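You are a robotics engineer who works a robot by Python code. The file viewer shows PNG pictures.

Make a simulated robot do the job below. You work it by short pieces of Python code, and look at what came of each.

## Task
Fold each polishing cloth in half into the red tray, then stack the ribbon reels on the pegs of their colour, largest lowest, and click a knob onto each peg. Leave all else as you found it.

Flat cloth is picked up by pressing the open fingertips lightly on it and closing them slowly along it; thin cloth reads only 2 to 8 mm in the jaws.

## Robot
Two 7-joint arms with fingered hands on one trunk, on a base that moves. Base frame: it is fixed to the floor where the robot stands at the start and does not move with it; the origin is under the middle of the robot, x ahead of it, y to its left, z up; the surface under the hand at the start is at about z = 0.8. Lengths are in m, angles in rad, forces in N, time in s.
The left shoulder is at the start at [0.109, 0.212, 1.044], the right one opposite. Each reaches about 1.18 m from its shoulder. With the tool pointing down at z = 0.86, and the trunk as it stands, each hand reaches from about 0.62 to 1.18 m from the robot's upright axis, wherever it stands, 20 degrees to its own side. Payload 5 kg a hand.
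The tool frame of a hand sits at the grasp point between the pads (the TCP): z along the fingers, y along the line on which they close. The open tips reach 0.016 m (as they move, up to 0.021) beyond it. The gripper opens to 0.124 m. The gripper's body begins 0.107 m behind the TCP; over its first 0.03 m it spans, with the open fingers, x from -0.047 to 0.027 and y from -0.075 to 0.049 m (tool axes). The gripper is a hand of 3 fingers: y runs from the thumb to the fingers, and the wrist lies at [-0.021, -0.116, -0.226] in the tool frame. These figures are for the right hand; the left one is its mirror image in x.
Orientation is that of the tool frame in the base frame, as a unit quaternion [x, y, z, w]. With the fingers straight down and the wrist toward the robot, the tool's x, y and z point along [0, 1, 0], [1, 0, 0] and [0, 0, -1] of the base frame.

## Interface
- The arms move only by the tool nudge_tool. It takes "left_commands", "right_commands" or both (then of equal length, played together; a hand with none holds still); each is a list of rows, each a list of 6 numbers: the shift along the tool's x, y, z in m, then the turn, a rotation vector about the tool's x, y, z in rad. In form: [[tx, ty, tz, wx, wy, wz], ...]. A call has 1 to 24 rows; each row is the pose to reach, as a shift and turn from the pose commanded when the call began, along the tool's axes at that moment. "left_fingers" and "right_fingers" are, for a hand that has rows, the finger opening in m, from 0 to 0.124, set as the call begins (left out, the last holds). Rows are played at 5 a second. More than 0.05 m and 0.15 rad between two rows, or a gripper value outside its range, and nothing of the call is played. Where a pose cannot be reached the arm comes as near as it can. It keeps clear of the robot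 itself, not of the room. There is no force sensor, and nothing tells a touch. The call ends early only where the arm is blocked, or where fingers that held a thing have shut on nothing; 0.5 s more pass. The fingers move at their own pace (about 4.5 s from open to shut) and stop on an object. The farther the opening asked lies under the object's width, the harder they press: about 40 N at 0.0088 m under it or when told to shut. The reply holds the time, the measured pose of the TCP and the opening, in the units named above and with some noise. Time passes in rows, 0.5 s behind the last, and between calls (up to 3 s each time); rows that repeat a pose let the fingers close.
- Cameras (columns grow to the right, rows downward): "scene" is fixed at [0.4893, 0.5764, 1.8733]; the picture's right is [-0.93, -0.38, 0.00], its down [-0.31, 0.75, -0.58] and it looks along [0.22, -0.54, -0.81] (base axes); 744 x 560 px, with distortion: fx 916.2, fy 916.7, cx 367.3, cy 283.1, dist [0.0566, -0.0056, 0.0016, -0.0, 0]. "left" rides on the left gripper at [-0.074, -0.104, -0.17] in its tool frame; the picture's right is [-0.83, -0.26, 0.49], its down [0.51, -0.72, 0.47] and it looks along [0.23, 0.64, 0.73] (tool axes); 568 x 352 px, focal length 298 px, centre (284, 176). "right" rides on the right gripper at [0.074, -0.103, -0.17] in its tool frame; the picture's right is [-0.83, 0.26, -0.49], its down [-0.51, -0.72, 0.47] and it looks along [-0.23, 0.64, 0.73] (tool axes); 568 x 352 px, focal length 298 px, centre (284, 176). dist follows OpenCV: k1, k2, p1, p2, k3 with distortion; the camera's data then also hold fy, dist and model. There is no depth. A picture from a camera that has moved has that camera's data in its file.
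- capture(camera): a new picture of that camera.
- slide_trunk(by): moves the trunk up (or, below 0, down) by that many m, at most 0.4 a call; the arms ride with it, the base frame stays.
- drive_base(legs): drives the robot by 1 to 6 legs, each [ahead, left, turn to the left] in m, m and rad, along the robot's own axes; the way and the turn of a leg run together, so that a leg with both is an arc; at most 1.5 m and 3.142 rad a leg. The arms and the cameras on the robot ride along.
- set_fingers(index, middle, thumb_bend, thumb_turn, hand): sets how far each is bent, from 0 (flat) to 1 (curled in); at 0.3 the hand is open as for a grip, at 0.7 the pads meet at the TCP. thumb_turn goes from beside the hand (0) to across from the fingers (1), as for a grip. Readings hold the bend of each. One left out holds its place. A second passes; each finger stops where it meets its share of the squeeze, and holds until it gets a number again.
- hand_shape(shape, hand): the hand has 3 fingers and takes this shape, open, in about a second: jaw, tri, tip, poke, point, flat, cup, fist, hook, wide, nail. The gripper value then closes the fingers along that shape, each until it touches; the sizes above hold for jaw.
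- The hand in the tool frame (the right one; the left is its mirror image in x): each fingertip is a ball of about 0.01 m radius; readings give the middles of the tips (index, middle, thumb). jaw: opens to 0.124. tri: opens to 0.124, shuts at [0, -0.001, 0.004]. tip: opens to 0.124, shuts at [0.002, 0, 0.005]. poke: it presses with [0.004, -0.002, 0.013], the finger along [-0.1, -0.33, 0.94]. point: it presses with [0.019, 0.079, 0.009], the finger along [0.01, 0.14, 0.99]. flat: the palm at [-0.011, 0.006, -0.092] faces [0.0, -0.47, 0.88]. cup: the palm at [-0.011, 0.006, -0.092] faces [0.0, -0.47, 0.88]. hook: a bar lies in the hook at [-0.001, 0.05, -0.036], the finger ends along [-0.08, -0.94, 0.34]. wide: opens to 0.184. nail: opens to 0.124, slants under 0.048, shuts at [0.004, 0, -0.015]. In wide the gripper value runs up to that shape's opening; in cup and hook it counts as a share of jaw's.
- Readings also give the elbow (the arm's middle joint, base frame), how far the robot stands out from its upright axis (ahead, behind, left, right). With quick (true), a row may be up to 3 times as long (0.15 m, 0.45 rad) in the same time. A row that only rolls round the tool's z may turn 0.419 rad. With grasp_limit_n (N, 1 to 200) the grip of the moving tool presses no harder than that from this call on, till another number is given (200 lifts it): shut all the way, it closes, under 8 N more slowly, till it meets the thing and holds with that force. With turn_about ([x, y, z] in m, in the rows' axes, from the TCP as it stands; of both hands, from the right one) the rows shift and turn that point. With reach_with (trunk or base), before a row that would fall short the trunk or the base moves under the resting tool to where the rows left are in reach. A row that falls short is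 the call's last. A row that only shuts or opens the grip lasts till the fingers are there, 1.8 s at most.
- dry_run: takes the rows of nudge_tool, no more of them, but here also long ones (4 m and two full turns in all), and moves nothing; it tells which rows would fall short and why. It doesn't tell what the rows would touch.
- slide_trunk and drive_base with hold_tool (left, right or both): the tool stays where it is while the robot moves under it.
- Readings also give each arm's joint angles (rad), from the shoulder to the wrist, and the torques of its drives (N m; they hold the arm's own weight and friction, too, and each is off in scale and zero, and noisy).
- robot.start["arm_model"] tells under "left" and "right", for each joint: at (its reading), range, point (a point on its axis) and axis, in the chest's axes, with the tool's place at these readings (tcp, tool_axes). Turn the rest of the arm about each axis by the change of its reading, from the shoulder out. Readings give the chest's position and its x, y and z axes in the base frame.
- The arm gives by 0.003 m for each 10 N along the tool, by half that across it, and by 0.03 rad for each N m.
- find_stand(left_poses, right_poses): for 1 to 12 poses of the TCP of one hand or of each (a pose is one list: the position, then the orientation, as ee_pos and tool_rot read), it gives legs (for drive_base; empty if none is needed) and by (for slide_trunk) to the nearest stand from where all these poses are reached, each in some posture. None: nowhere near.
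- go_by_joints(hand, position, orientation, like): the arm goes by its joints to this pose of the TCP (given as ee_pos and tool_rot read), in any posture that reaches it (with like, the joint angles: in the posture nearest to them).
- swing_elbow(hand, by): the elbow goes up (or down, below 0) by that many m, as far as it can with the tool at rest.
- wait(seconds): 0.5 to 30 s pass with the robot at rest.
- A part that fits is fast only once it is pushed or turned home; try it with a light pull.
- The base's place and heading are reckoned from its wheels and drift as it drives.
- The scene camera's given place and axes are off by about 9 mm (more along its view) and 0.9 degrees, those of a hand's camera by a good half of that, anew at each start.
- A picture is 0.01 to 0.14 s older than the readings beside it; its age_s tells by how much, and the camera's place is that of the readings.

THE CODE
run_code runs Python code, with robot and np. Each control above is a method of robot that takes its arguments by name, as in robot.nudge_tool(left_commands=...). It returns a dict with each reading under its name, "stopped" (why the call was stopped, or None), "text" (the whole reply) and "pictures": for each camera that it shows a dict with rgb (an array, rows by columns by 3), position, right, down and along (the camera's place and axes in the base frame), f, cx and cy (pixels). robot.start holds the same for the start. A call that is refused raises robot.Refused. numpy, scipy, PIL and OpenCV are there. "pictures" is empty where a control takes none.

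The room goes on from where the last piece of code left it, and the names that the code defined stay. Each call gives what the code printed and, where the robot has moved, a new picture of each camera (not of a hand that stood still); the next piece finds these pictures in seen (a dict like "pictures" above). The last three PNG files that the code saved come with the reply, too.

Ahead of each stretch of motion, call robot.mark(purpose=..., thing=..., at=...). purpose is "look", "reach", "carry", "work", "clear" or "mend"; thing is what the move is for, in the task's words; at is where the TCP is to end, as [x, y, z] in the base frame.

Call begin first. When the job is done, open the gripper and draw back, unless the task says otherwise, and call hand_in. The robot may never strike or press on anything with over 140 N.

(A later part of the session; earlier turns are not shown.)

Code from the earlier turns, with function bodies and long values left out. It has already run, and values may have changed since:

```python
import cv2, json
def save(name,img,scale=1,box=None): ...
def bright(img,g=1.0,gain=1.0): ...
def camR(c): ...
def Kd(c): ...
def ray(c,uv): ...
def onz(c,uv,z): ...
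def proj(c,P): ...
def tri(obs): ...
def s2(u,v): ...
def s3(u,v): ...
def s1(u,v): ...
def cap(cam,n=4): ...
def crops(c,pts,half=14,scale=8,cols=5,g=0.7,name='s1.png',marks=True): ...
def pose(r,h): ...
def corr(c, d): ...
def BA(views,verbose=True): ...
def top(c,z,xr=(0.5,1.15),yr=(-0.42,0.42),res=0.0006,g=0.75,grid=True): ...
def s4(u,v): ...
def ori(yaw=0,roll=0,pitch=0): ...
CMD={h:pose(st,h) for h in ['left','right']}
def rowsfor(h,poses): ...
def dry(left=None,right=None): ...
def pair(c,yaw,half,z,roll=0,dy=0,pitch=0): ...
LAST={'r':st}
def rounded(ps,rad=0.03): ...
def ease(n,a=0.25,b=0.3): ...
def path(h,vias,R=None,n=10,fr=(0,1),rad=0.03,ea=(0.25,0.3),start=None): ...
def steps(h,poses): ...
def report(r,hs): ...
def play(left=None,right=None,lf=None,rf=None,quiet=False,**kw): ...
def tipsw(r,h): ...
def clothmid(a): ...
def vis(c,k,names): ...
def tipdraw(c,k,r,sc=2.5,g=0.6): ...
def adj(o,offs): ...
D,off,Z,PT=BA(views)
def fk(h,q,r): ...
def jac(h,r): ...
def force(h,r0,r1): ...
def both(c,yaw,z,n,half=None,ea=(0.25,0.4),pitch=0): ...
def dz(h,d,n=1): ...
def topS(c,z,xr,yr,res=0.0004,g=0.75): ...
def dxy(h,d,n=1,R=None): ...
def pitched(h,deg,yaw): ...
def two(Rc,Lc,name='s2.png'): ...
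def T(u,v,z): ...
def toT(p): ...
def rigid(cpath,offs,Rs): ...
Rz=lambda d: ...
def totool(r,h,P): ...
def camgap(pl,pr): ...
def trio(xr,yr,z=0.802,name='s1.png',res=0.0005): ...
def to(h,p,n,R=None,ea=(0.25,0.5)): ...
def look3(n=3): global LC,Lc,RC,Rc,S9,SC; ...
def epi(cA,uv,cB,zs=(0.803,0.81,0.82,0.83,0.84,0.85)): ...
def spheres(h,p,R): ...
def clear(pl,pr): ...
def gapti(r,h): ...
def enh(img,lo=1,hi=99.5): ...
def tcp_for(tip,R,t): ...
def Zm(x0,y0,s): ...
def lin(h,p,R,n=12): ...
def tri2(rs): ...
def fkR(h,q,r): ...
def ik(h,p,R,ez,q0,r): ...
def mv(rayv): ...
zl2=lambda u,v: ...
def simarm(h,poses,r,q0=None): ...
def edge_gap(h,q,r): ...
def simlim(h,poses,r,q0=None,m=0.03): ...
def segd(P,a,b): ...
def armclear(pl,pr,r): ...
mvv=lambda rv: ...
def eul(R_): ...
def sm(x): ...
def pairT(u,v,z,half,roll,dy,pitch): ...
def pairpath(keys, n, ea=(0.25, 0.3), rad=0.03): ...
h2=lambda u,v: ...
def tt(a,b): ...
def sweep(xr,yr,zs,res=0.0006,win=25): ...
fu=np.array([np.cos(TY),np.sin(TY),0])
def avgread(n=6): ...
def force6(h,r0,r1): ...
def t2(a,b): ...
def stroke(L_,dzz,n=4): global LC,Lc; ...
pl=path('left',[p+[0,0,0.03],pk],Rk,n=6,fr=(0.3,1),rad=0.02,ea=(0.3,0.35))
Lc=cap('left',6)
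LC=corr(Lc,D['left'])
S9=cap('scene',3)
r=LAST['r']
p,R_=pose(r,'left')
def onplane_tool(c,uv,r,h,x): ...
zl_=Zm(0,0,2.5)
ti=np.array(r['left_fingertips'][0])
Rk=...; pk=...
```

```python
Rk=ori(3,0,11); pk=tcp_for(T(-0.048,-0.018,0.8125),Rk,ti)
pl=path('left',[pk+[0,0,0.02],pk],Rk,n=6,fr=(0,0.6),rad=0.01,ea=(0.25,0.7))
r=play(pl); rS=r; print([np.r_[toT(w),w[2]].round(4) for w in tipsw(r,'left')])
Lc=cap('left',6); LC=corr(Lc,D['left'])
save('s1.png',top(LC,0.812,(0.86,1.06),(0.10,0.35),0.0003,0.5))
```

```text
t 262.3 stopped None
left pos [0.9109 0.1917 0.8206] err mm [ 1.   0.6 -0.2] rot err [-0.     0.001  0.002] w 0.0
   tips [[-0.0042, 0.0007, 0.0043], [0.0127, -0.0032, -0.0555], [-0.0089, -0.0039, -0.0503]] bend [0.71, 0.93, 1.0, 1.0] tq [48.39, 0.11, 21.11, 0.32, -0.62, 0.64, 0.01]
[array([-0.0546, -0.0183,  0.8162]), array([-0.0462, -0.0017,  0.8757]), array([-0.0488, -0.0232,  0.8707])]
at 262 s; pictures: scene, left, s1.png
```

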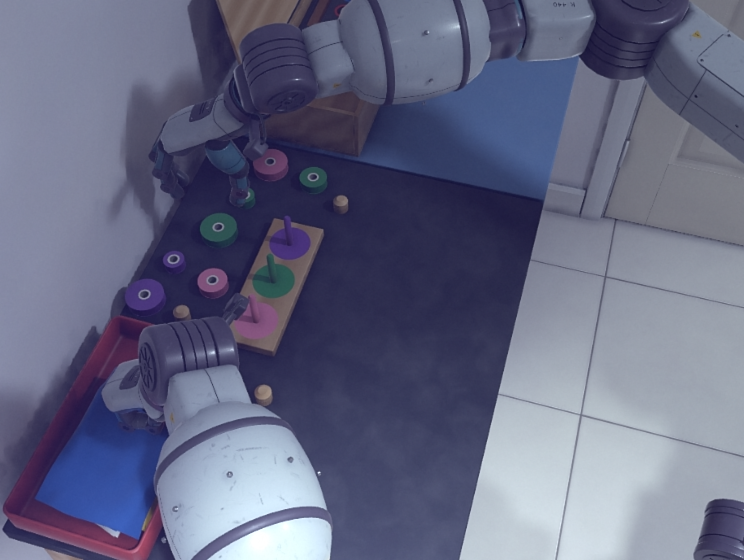

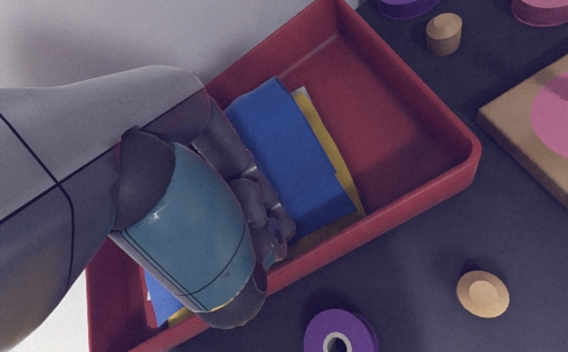

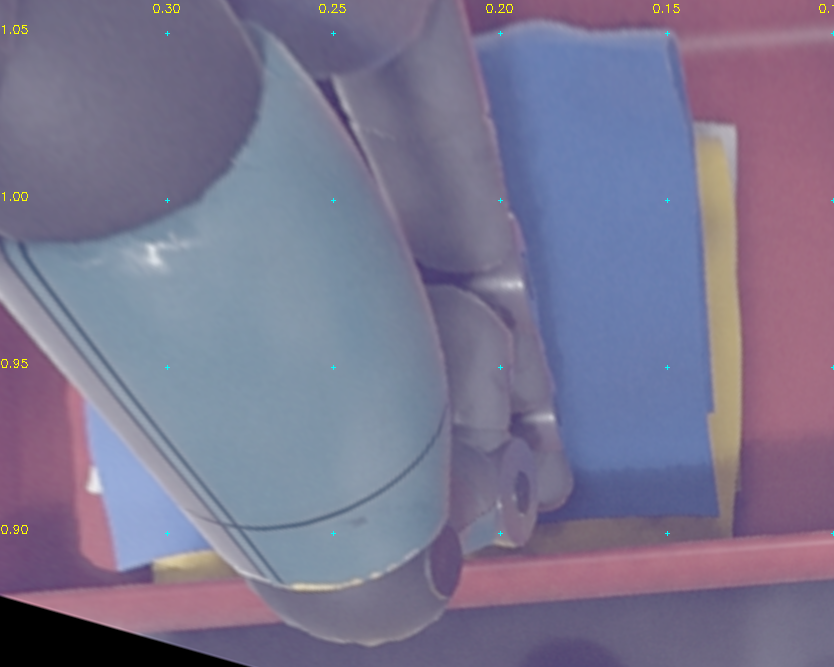

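```python
p,R_=CMD['left']
pl=[(p+fu*0.0015+[0,0,-0.003],R_),(p+fu*0.002+[0,0,-0.005],R_)]
r=play(pl); print(force('left',rS,r).round(2),[np.r_[toT(w),w[2]].round(4) for w in tipsw(r,'left')])
Lc=cap('left',6); LC=corr(Lc,D['left'])
```

```text
t 263.1 stopped None
left pos [0.9132 0.1916 0.8166] err mm [1.3 0.3 0.8] rot err [-0.     0.001  0.002] w 0.0
   tips [[-0.0055, 0.0009, 0.0046], [0.0127, -0.0032, -0.0555], [-0.0089, -0.0039, -0.0503]] bend [0.71, 0.93, 1.0, 1.0] tq [47.2, -0.13, 21.41, 0.6, -0.6, 0.65, -0.04]
[-0.12  0.38  0.93] [array([-0.0522, -0.0199,  0.8119]), array([-0.0439, -0.002 ,  0.8717]), array([-0.0465, -0.0235,  0.8667])]
at 263 s; pictures: scene, left
```

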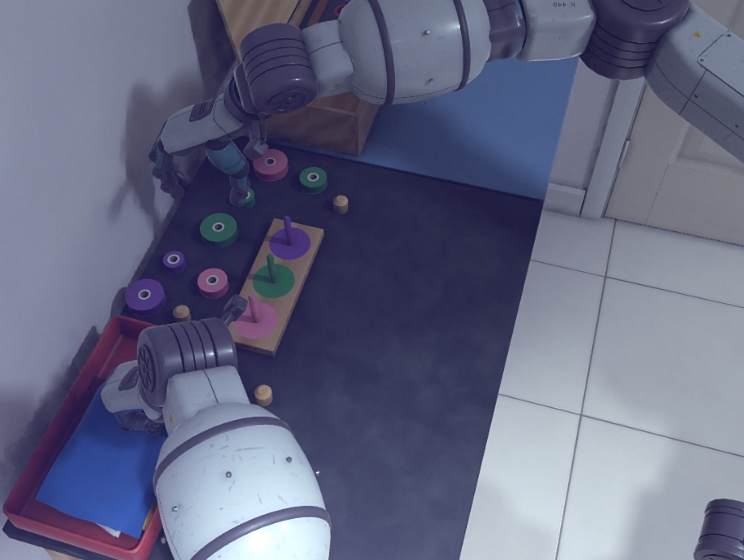

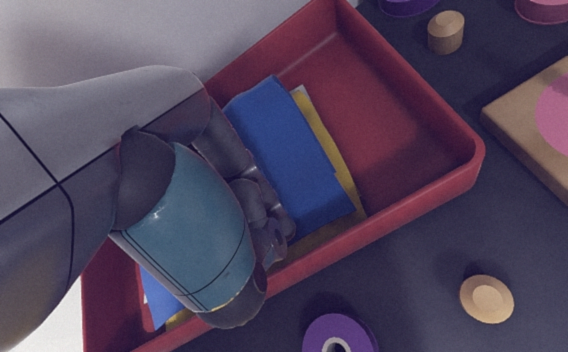

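```python
stroke(0.009,-0.0002,n=4)
```

```text
t 264.2 stopped None
left pos [0.9217 0.1925 0.8158] err mm [0.9 0.3 0.2] rot err [-0.002 -0.001  0.003] w 0.0
   tips [[-0.0052, -0.0003, 0.0041], [0.0127, -0.0032, -0.0555], [-0.0089, -0.0039, -0.0503]] bend [0.71, 0.93, 1.0, 1.0] tq [48.75, 1.23, 20.79, 0.09, -0.56, 0.7, -0.13]
[ 0.27 -1.05 -1.23] [ 0.14 -0.67 -0.29] [array([-0.0447, -0.0195,  0.8118]), array([-0.0355, -0.0019,  0.8709]), array([-0.038 , -0.0234,  0.8659])]
at 264 s; pictures: scene, left, s1.png
```

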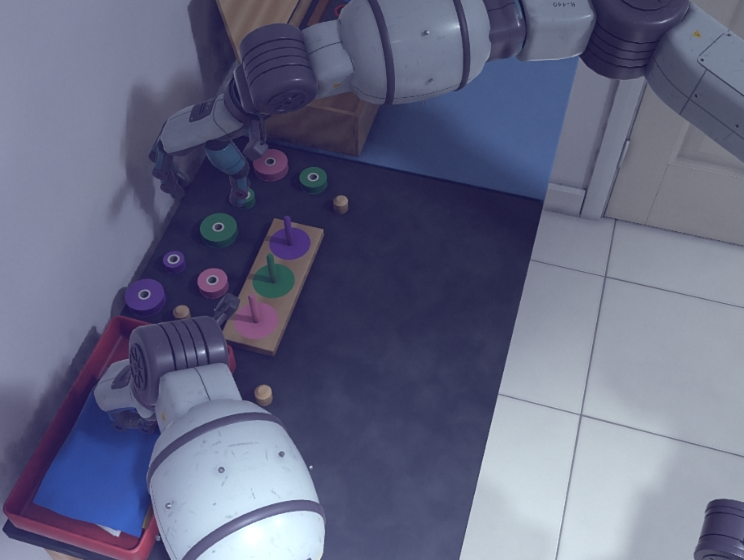

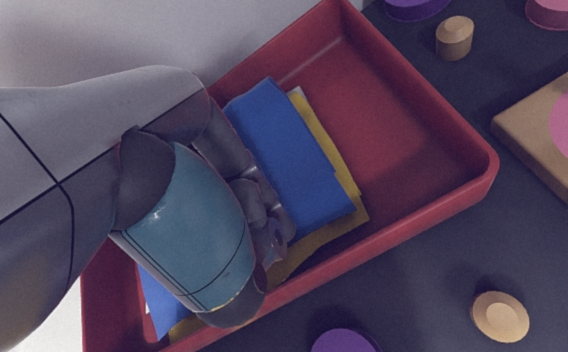

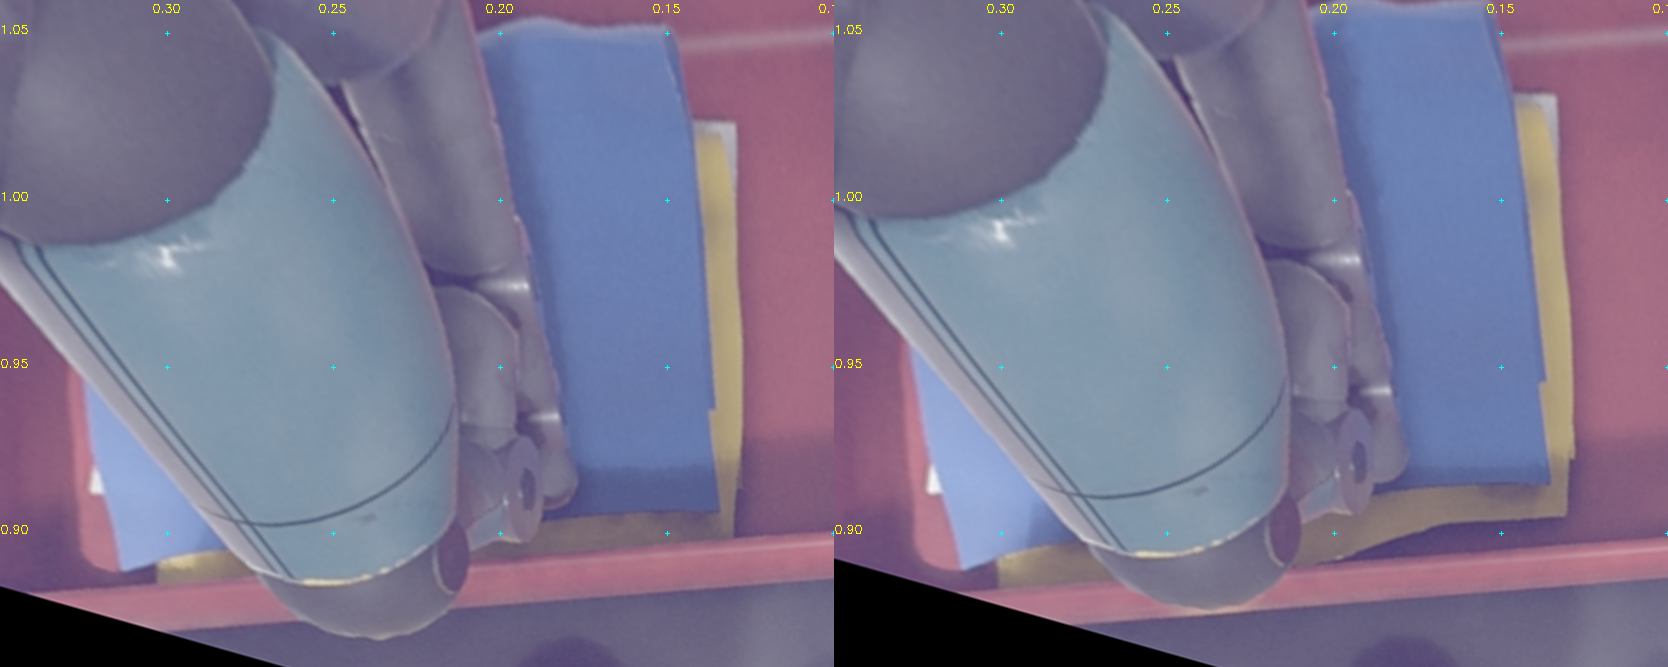

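```python
def stroke(L_,dzz,n=4):
    global Lc,LC,S9
    LCp=LC; r0=LAST['r']; p,R_=CMD['left']
    pl=[(p+fu*L_*s_+[0,0,dzz*min(1,2.5*(i+1)/n)],R_) for i,s_ in enumerate(ease(n,0.3,0.3))]
    robot.mark(purpose='work',thing='blue polishing cloth',at=list(map(float,pl[-1][0])))
    r=play(pl); print(force('left',r0,r).round(2),force('left',rS,r).round(2),[np.r_[toT(w),w[2]].round(4) for w in tipsw(r,'left')])
    Lc=cap('left',6); LC=corr(Lc,D['left'])
    save('s1.png',np.hstack([top(LCp,0.812,(0.87,1.09),(0.10,0.35),0.0003,0.5),top(LC,0.812,(0.87,1.09),(0.10,0.35),0.0003,0.5)]))
    Rc_=cap('right',4); S9=cap('scene',4)
    save('s2.png',np.hstack([cv2.resize(bright(S9['rgb'][360:560,0:170],0.7),None,fx=4,fy=4,interpolation=cv2.INTER_CUBIC),cv2.resize(bright(Lc['rgb'][40:240,200:400],0.5),None,fx=4,fy=4,interpolation=cv2.INTER_CUBIC)]))
stroke(0.007,0,n=3)
```

```text
t 265.1 stopped None
left pos [0.9282 0.1931 0.816 ] err mm [0.4 0.2 0.4] rot err [-0.     0.001  0.002] w 0.0
   tips [[-0.0052, -0.0003, 0.0041], [0.0127, -0.0032, -0.0555], [-0.0089, -0.0039, -0.0503]] bend [0.71, 0.93, 1.0, 1.0] tq [48.73, 0.31, 20.26, 0.1, -0.61, 0.67, -0.01]
[-0.3   0.45  0.48] [-0.16 -0.22  0.19] [array([-0.0382, -0.0195,  0.812 ]), array([-0.0288, -0.002 ,  0.8711]), array([-0.0315, -0.0235,  0.8661])]
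at 265 s; pictures: scene, left, s1.png, s2.png
```

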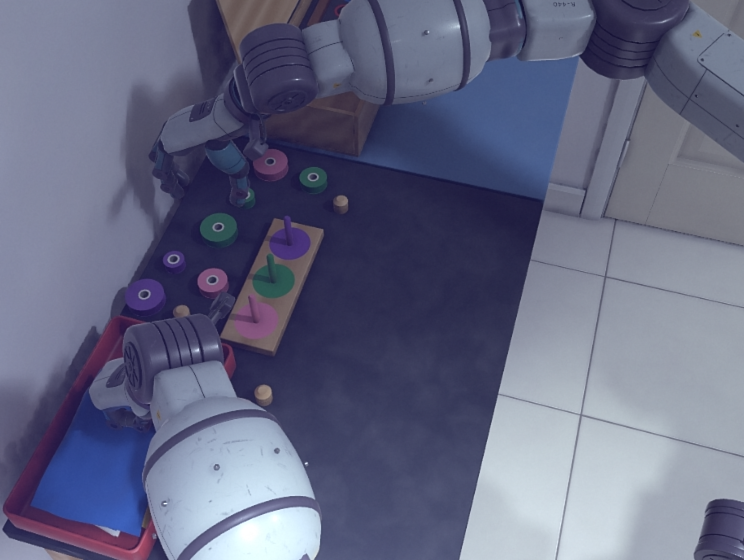

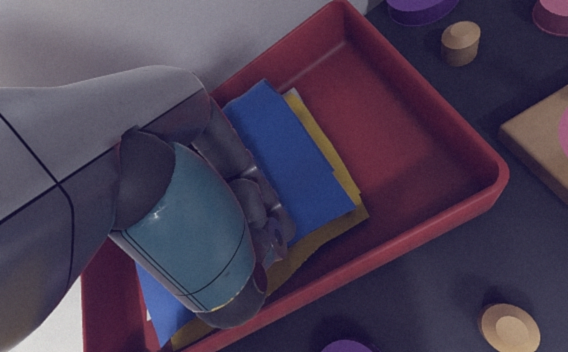

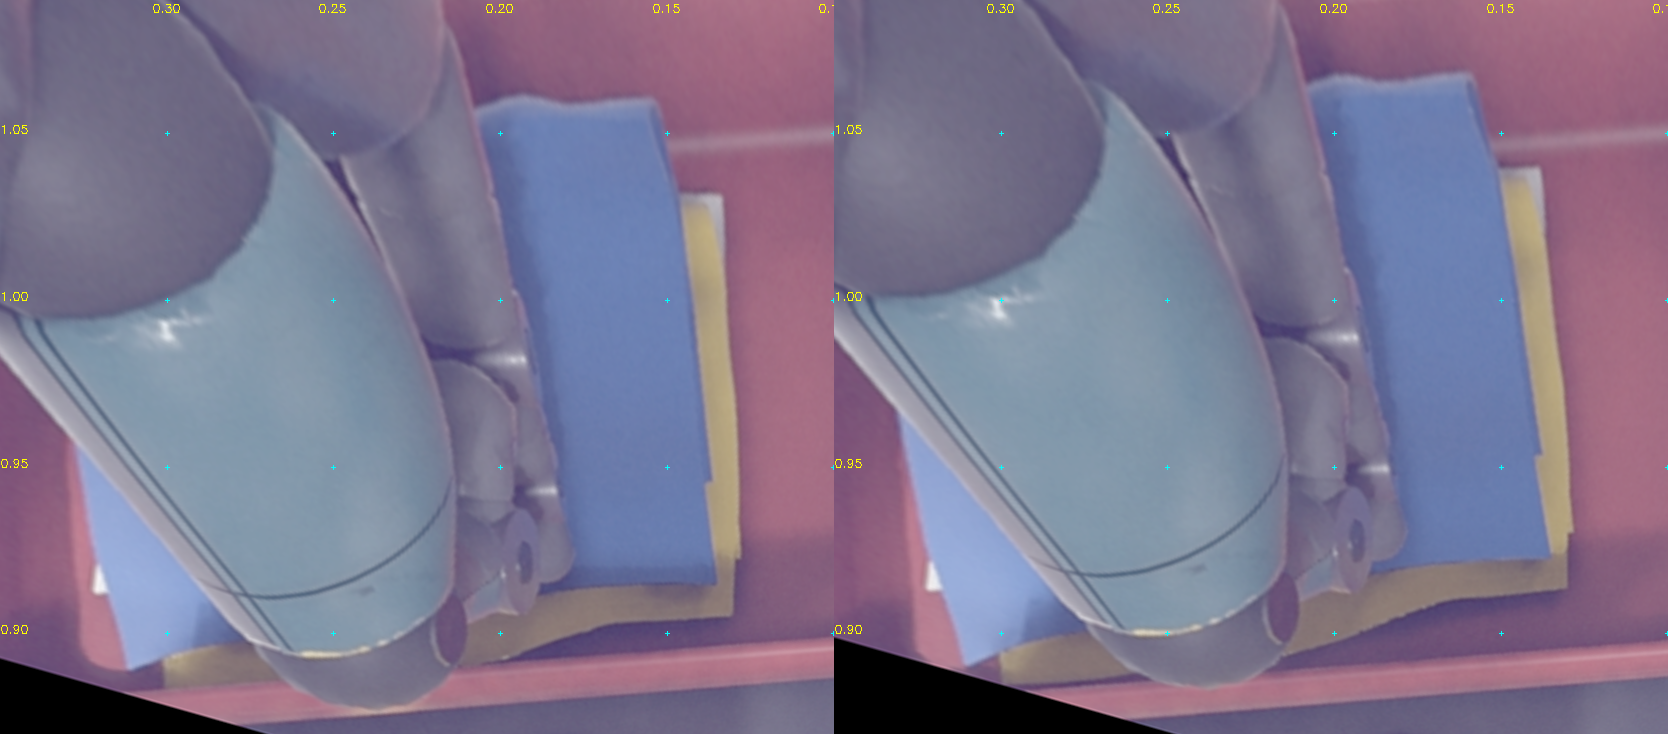

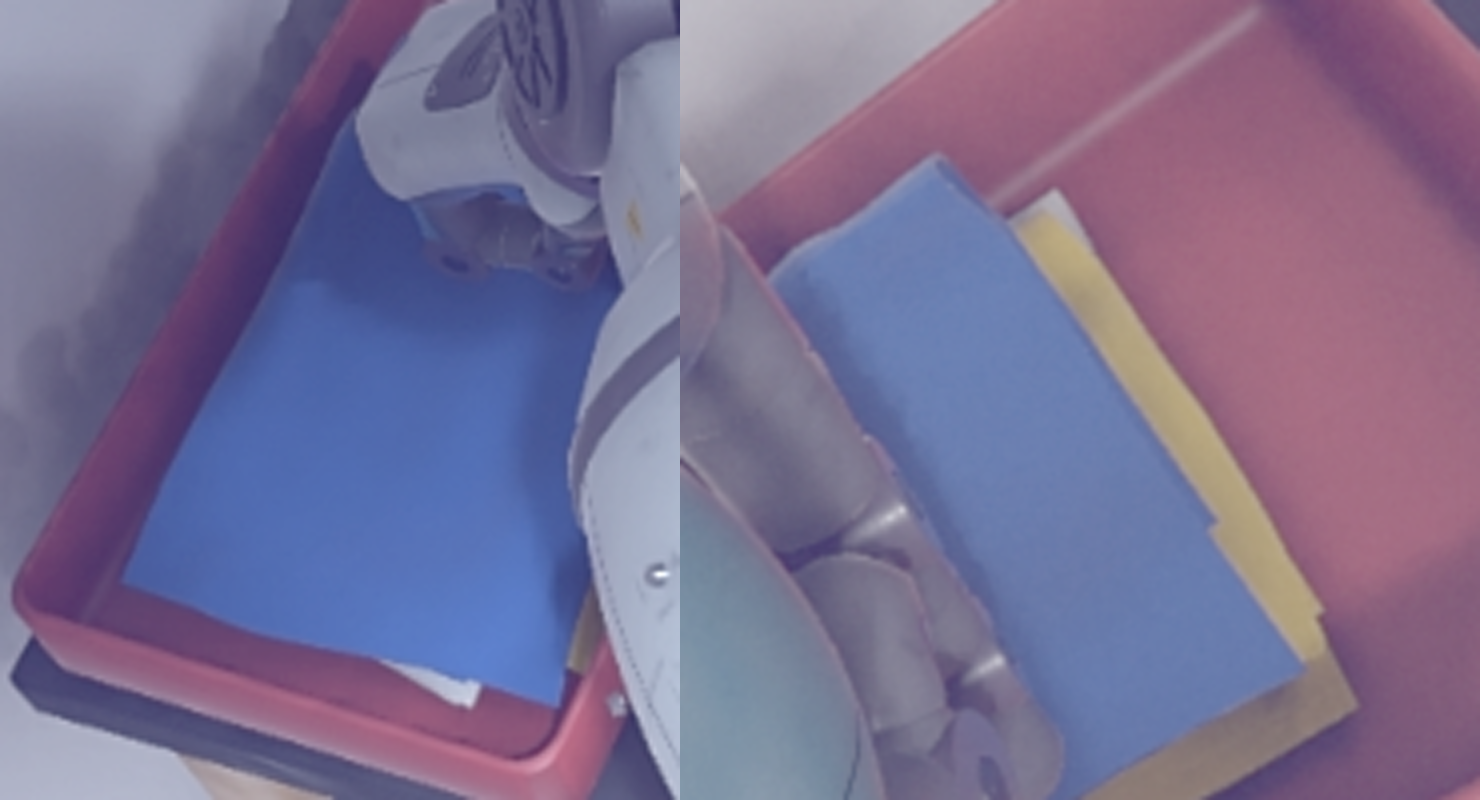

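```python
p,R_=CMD['left']
Rk=ori(5,0,2); pk=T(-0.0565,-0.014,0.838)
pl=path('left',[p+[0,0,0.018],pk],Rk,n=5,fr=(0.3,1),rad=0.01,ea=(0.3,0.35))
robot.mark(purpose='reach',thing='blue polishing cloth',at=list(map(float,T(-0.0565,-0.014,0.816))))
r=play(pl,quiet=True)
r=robot.set_fingers(middle=0.66,hand='left'); LAST['r']=r; report(r,['left'])
if abs(r['left_bend'][1]-0.66)>0.02:
    r=robot.wait(seconds=0.5); LAST['r']=r; report(r,['left'])
print([np.r_[toT(w),w[2]].round(4) for w in tipsw(r,'left')])
Lc=cap('left',6); LC=corr(Lc,D['left']); S9=cap('scene',3)
save('s2.png',tipdraw(Lc,'left',r,2.5,0.55))
save('s1.png',top(LC,0.808,(0.87,1.09),(0.10,0.35),0.0003,0.5))
```

```text
t 268.0 stopped None
left pos [0.9095 0.1916 0.8383] err mm [0.9 0.  0.3] rot err [-0.003  0.    -0.004] w 0.0393
   tips [[-0.0041, 0.001, 0.0041], [0.0147, 0.0007, -0.024], [-0.0089, -0.0039, -0.0503]] bend [0.71, 0.8, 1.0, 1.0] tq [46.59, -0.44, 21.75, 0.23, -0.85, 0.66, -0.04]
t 268.5 stopped None
left pos [0.9094 0.1916 0.8383] err mm [0.8 0.  0.3] rot err [-0.003  0.    -0.005] w 0.0393
   tips [[-0.0041, 0.001, 0.0041], [0.015, 0.0026, -0.0131], [-0.0089, -0.0039, -0.0503]] bend [0.71, 0.76, 1.0, 1.0] tq [46.44, -0.46, 21.96, -0.16, -0.75, 0.69, 0.04]
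[array([-0.0549, -0.0182,  0.8342]), array([-0.0524,  0.001 ,  0.8513]), array([-0.058 , -0.0228,  0.8887])]
at 268 s; pictures: scene, left, s2.png, s1.png
```

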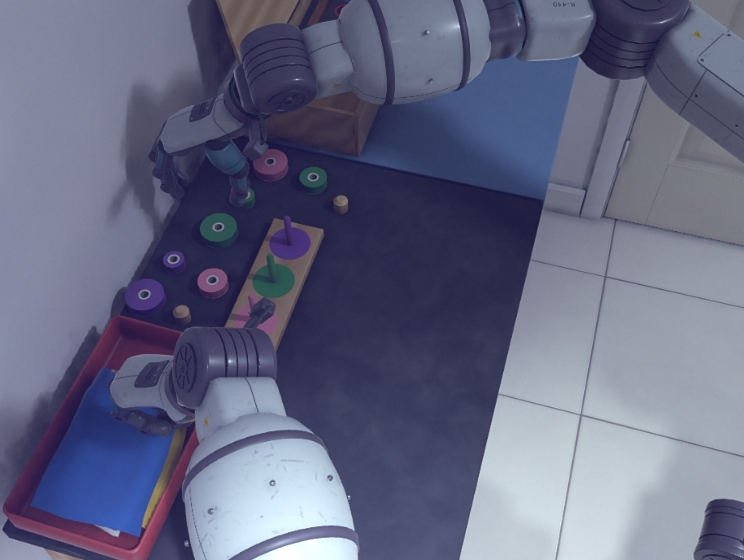

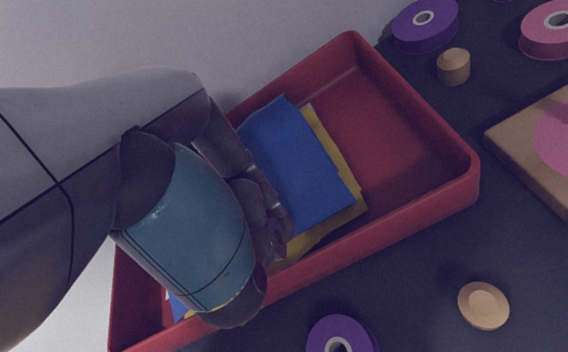

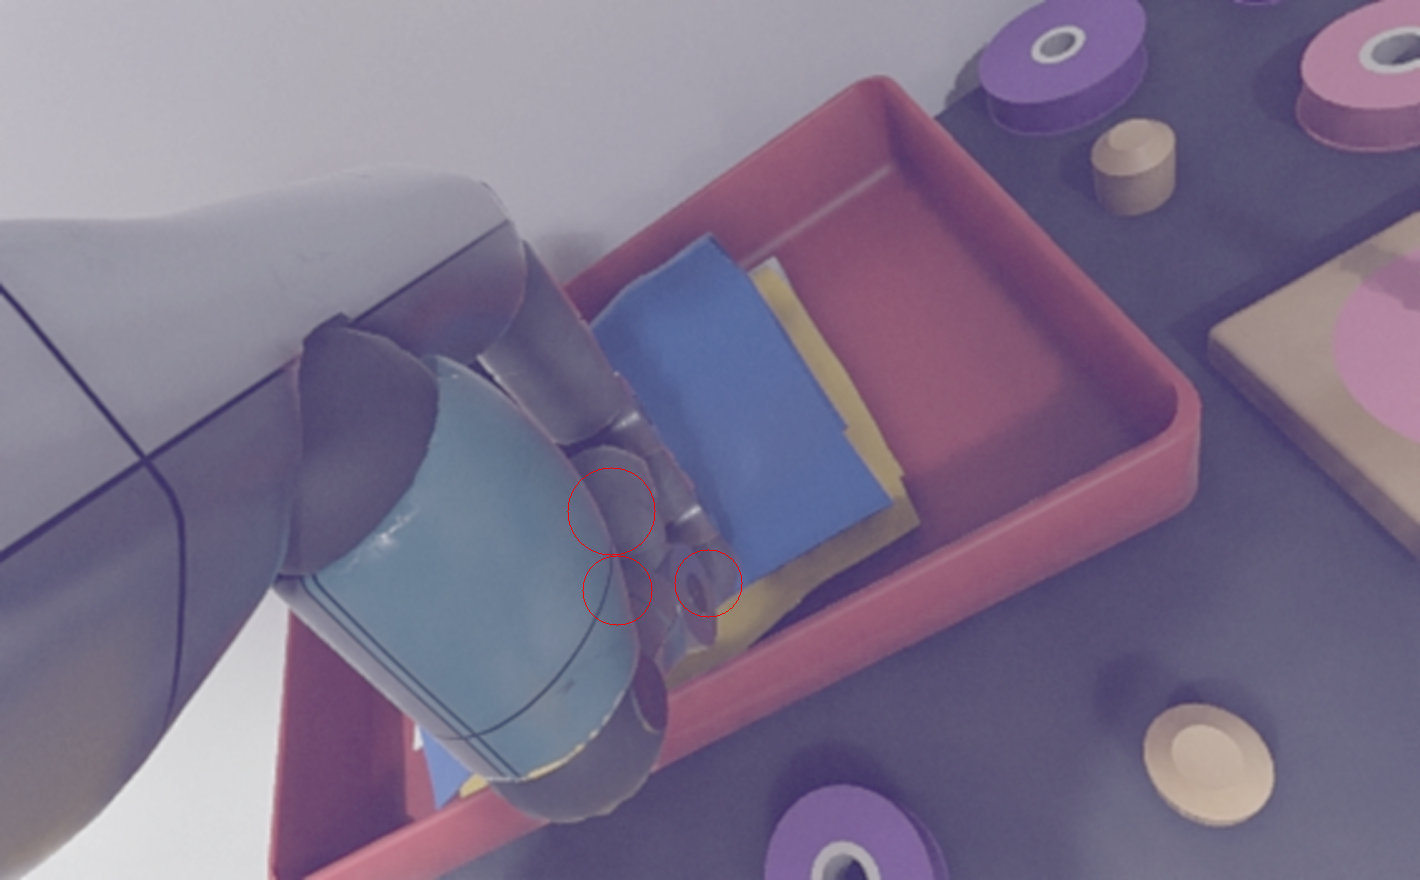

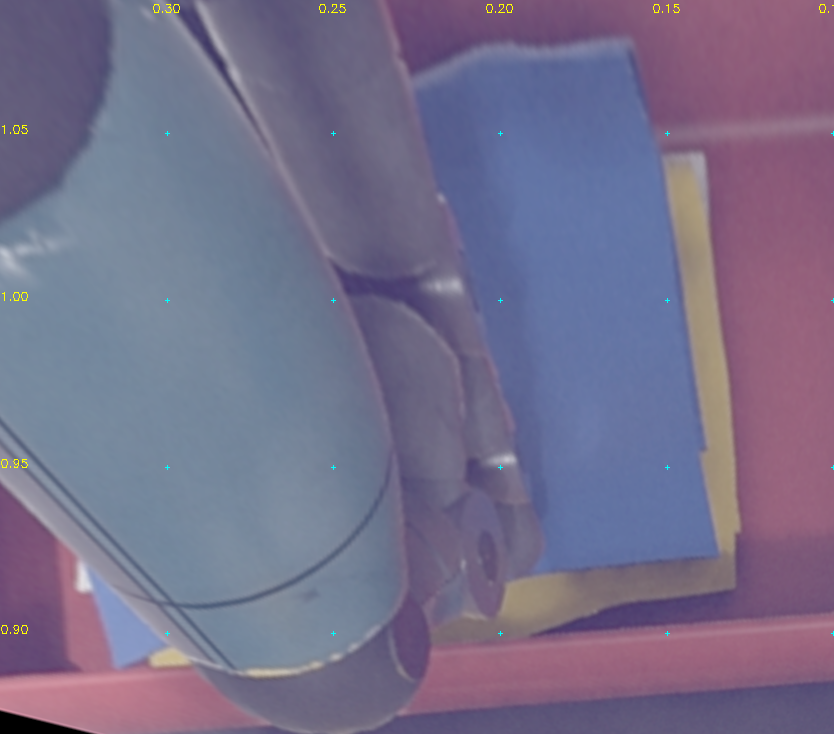

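```python
p,R_=CMD['left']
r=play(dz('left',-0.012,3)); rS=r
print([np.r_[toT(w),w[2]].round(4) for w in tipsw(r,'left')])
Lc=cap('left',6); LC=corr(Lc,D['left']); S9=cap('scene',6)
im1=top(LC,0.808,(0.87,1.09),(0.10,0.35),0.0003,0.5); im2=topS(S9,0.808,(0.87,1.09),(0.10,0.35),0.0003)
for im in (im1,im2):
    for w in tipsw(r,'left')[:2]: cv2.circle(im,(int((0.35-w[1])/0.0003),int((1.09-w[0])/0.0003)),5,(255,0,0),1)
save('s1.png',np.hstack([im1,im2]))
```

```text
t 269.4 stopped None
left pos [0.9094 0.1913 0.8256] err mm [ 0.8 -0.3 -0.4] rot err [-0.003  0.    -0.005] w 0.0393
   tips [[-0.0041, 0.001, 0.0041], [0.0166, 0.016, 0.0039], [-0.0089, -0.0039, -0.0503]] bend [0.71, 0.67, 1.0, 1.0] tq [46.79, 0.3, 22.01, 0.53, -0.9, 0.63, 0.05]
[array([-0.055 , -0.0185,  0.8215]), array([-0.0397,  0.002 ,  0.8211]), array([-0.058 , -0.0231,  0.876 ])]
at 269 s; pictures: scene, left, s1.png
```

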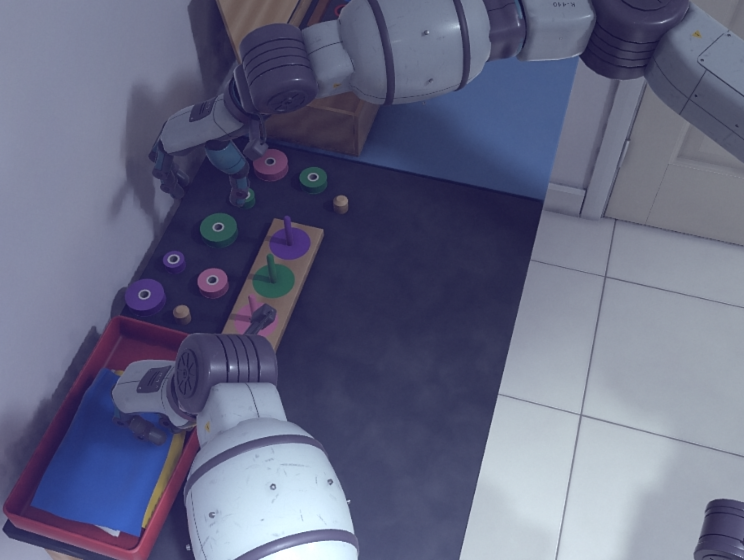

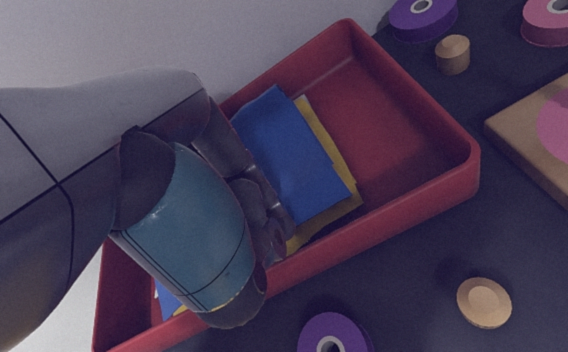

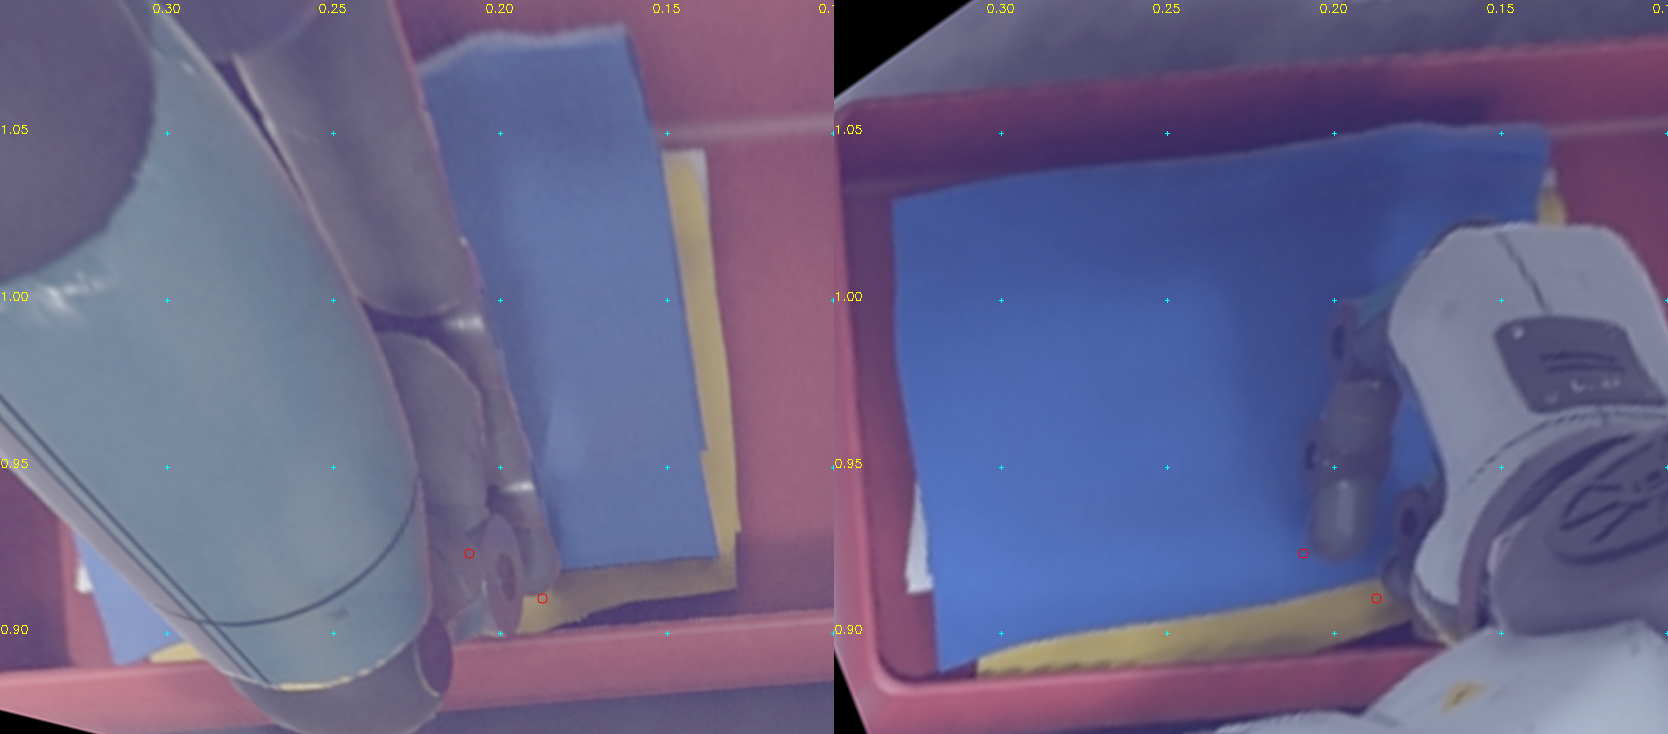

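```python
r=LAST['r']
for x in (-0.018,-0.02,-0.022):
    print(x,onplane_tool(LC,zl_(695,590),r,'left',x).round(4),onplane_tool(LC,zl_(650,692),r,'left',x).round(4))
tf=np.array(r['left_fingertips'])
for pit in (-1,2):
    Rk=ori(5,6.5,pit); pk=tcp_for(T(-0.057,-0.0185,0.8088),Rk,tf[0])
    print(pit,[np.r_[toT(pk+Rk@t_),(pk+Rk@t_)[2]].round(4) for t_ in list(tf[:2])+[np.array(a) for a in [(0.016,0.036,0.005),(-0.008,-0.026,-0.040),(-0.006,-0.052,-0.062)]]])
```

```text
-0.018 [-0.018  -0.0251 -0.0394] [-0.018  -0.0552 -0.0683]
-0.02 [-0.02  -0.028 -0.044] [-0.02   -0.0569 -0.0719]
-0.022 [-0.022  -0.0309 -0.0487] [-0.022  -0.0587 -0.0755]
-1 [array([-0.057 , -0.0185,  0.8088]), array([-0.0418,  0.0019,  0.8116]), array([-0.0218,  0.0011,  0.8108]), array([-0.0849, -0.027 ,  0.8517]), array([-0.1112, -0.0272,  0.8733])]
2 [array([-0.057 , -0.0185,  0.8088]), array([-0.0418,  0.0019,  0.8108]), array([-0.0218,  0.0013,  0.809 ]), array([-0.0825, -0.0272,  0.8531]), array([-0.1078, -0.0275,  0.8761])]
at 269 s; pictures: none, as the robot has not moved
```

```python
def tipz(R_,pin,tf): 
    pk=tcp_for(pin,R_,tf[0]); return pk,[np.r_[toT(pk+R_@t_),(pk+R_@t_)[2]].round(4) for t_ in list(tf[:2])+[np.array((-0.008,-0.026,-0.040))]]
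PIN=T(-0.0575,-0.0185,0.8085)
ROLLK=12.5
Rk=ori(5,ROLLK,9); pk,o=tipz(Rk,PIN,tf); print(o)
pl=path('left',[pk+[0,0,0.007],pk],Rk,n=6,fr=(0,0.55),rad=0.003,ea=(0.3,0.6))
print(steps('left',pl),clear(pl,[CMD['right']]*6))
r=play(pl); print(force('left',rS,r).round(2),[np.r_[toT(w),w[2]].round(4) for w in tipsw(r,'left')])
Lc=cap('left',6); LC=corr(Lc,D['left']); S9=cap('scene',6)
save('s2.png',tipdraw(Lc,'left',r,2.5,0.55))
save('s1.png',top(LC,0.808,(0.87,1.09),(0.10,0.35),0.0003,0.5))
```

```text
[array([-0.0575, -0.0185,  0.8085]), array([-0.0424,  0.002 ,  0.8109]), array([-0.0774, -0.0324,  0.8543])]
(np.float64(0.0035546389334360933), 0.11090695322773472) (np.float64(0.133), 2, 0, 0)
t 270.8 stopped None
left pos [0.9086 0.1909 0.8143] err mm [1.1 0.9 0.8] rot err [-0.001 -0.004 -0.002] w 0.0393
   tips [[-0.0041, 0.001, 0.0041], [0.0168, 0.0148, 0.0041], [-0.0089, -0.0039, -0.0503]] bend [0.71, 0.67, 1.0, 1.0] tq [48.02, -0.2, 19.88, -0.59, -0.73, 0.27, 0.01]
[ 0.9  -0.75 -0.21] [array([-0.0563, -0.0177,  0.8093]), array([-0.0424,  0.003 ,  0.8118]), array([-0.053 , -0.0342,  0.8615])]
at 271 s; pictures: scene, left, s2.png, s1.png
```

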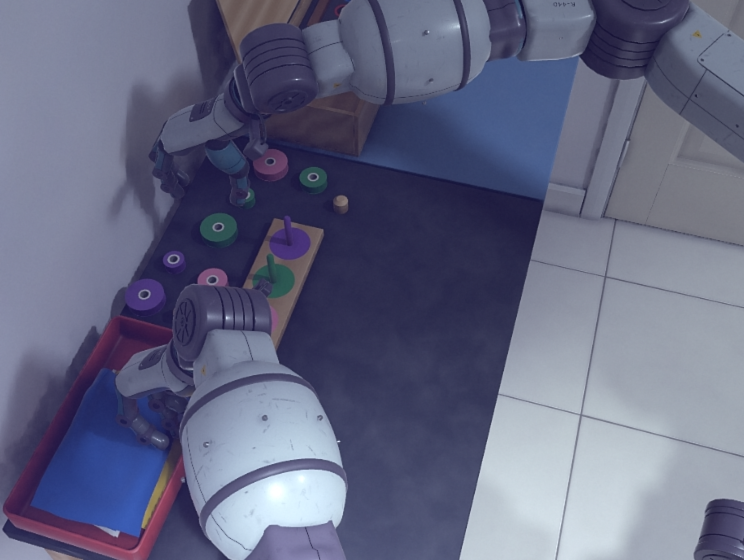

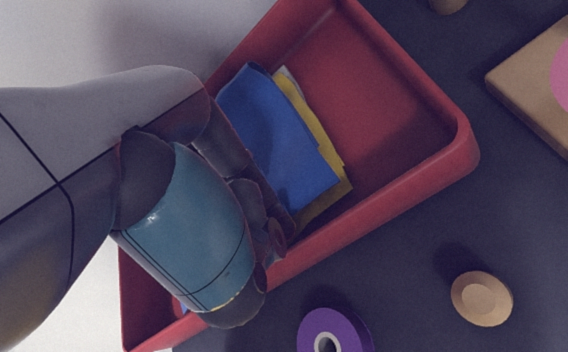

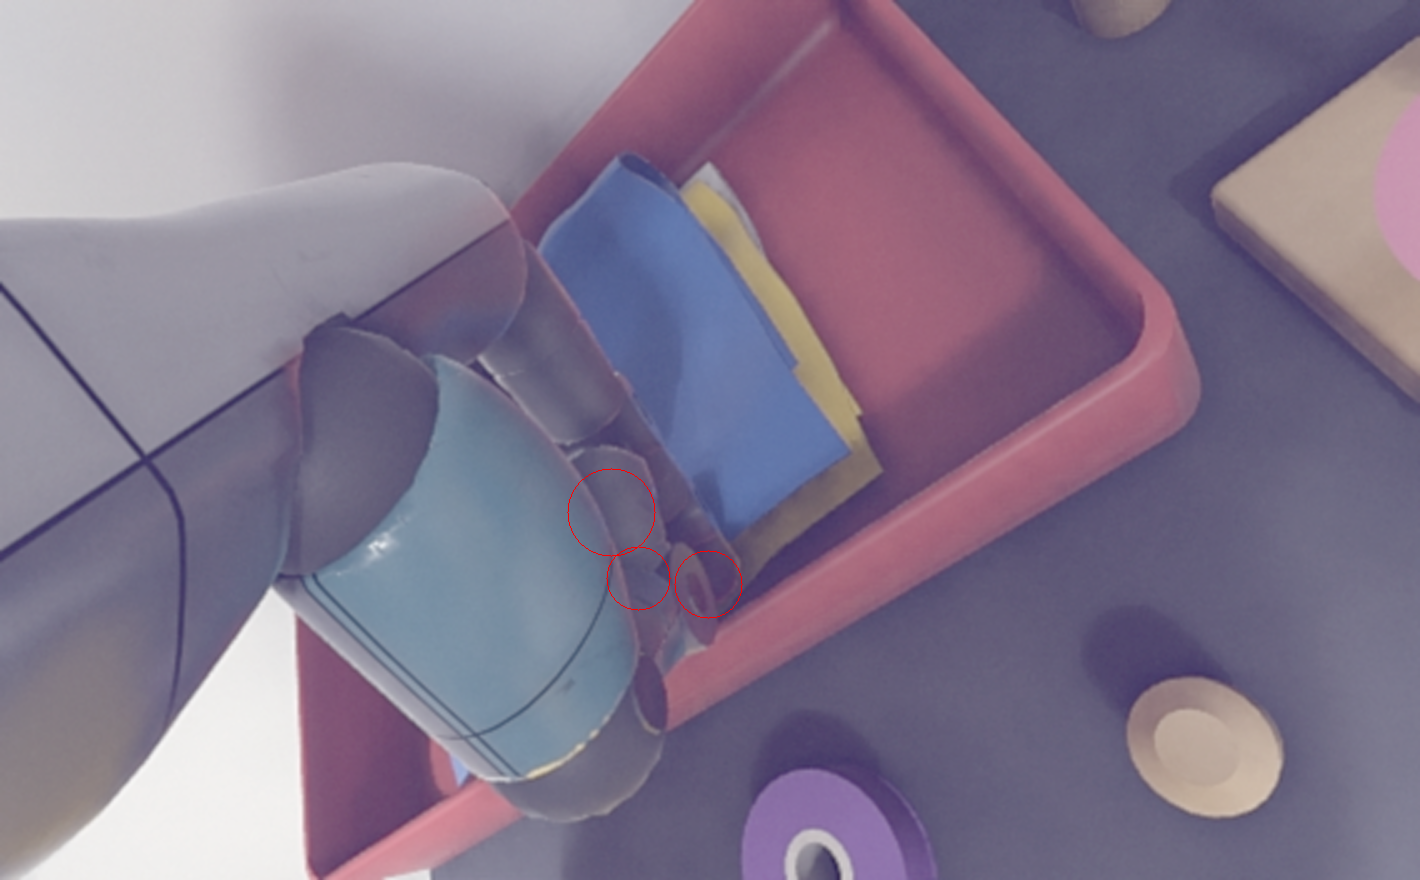

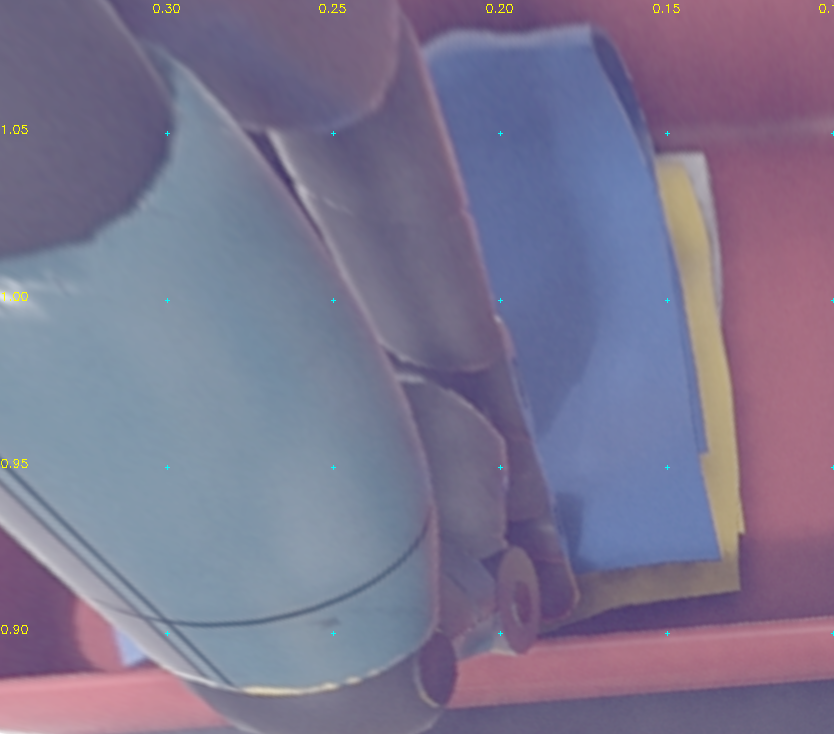

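```python
rK0=LAST['r']; LCp=LC; Sp=S9
PIN=T(-0.0575,-0.0185,0.8070); ROLLK=16.5
Rk=ori(5,ROLLK,9); pk,o=tipz(Rk,PIN,tf); print(o)
r=play(path('left',[pk],Rk,n=2)); print(force('left',rK0,r).round(2),[np.r_[toT(w),w[2]].round(4) for w in tipsw(r,'left')])
robot.mark(purpose='work',thing='blue polishing cloth',at=list(map(float,pk)))
r=robot.set_fingers(middle=0.61,hand='left'); LAST['r']=r; report(r,['left'])
print(force('left',rK0,r).round(2),[np.r_[toT(w),w[2]].round(4) for w in tipsw(r,'left')])
def cmpview():
    global Lc,LC,S9,LCp,Sp
    Lc=cap('left',6); LC=corr(Lc,D['left']); S9=cap('scene',6)
    save('s1.png',np.hstack([top(LCp,0.808,(0.87,1.09),(0.10,0.25),0.0003,0.5),top(LC,0.808,(0.87,1.09),(0.10,0.25),0.0003,0.5)]))
    save('s2.png',np.hstack([topS(Sp,0.808,(0.87,1.09),(0.12,0.35),0.0003),topS(S9,0.808,(0.87,1.09),(0.12,0.35),0.0003)]))
    LCp=LC; Sp=S9
cmpview()
```

```text
[array([-0.0575, -0.0185,  0.807 ]), array([-0.0424,  0.0018,  0.8108]), array([-0.0774, -0.0356,  0.8517])]
t 271.5 stopped None
left pos [0.9085 0.1899 0.8138] err mm [1.  0.2 1.6] rot err [-0.006 -0.002 -0.004] w 0.0389
   tips [[-0.0044, 0.0006, 0.0039], [0.0168, 0.0148, 0.0041], [-0.008, -0.0033, -0.0495]] bend [0.71, 0.67, 1.0, 1.0] tq [45.89, 0.75, 18.24, -0.7, -0.44, 0.14, -0.02]
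[ 0.33 -0.82  2.76] [array([-0.0569, -0.0188,  0.8088]), array([-0.0426,  0.0021,  0.8124]), array([-0.0527, -0.0371,  0.859 ])]
t 272.3 stopped None
left pos [0.9084 0.19   0.8139] err mm [0.9 0.3 1.7] rot err [-0.005 -0.001 -0.004] w 0.0393
   tips [[-0.0044, 0.0006, 0.0039], [0.0154, 0.0197, 0.004], [-0.008, -0.0033, -0.0495]] bend [0.71, 0.63, 1.0, 1.0] tq [46.3, -0.16, 18.4, -0.53, -0.54, 0.1, -0.03]
[ 0.39 -0.38  2.22] [array([-0.0569, -0.0186,  0.8089]), array([-0.0378,  0.001 ,  0.8114]), array([-0.0527, -0.0371,  0.8591])]
at 272 s; pictures: scene, left, s1.png, s2.png
```

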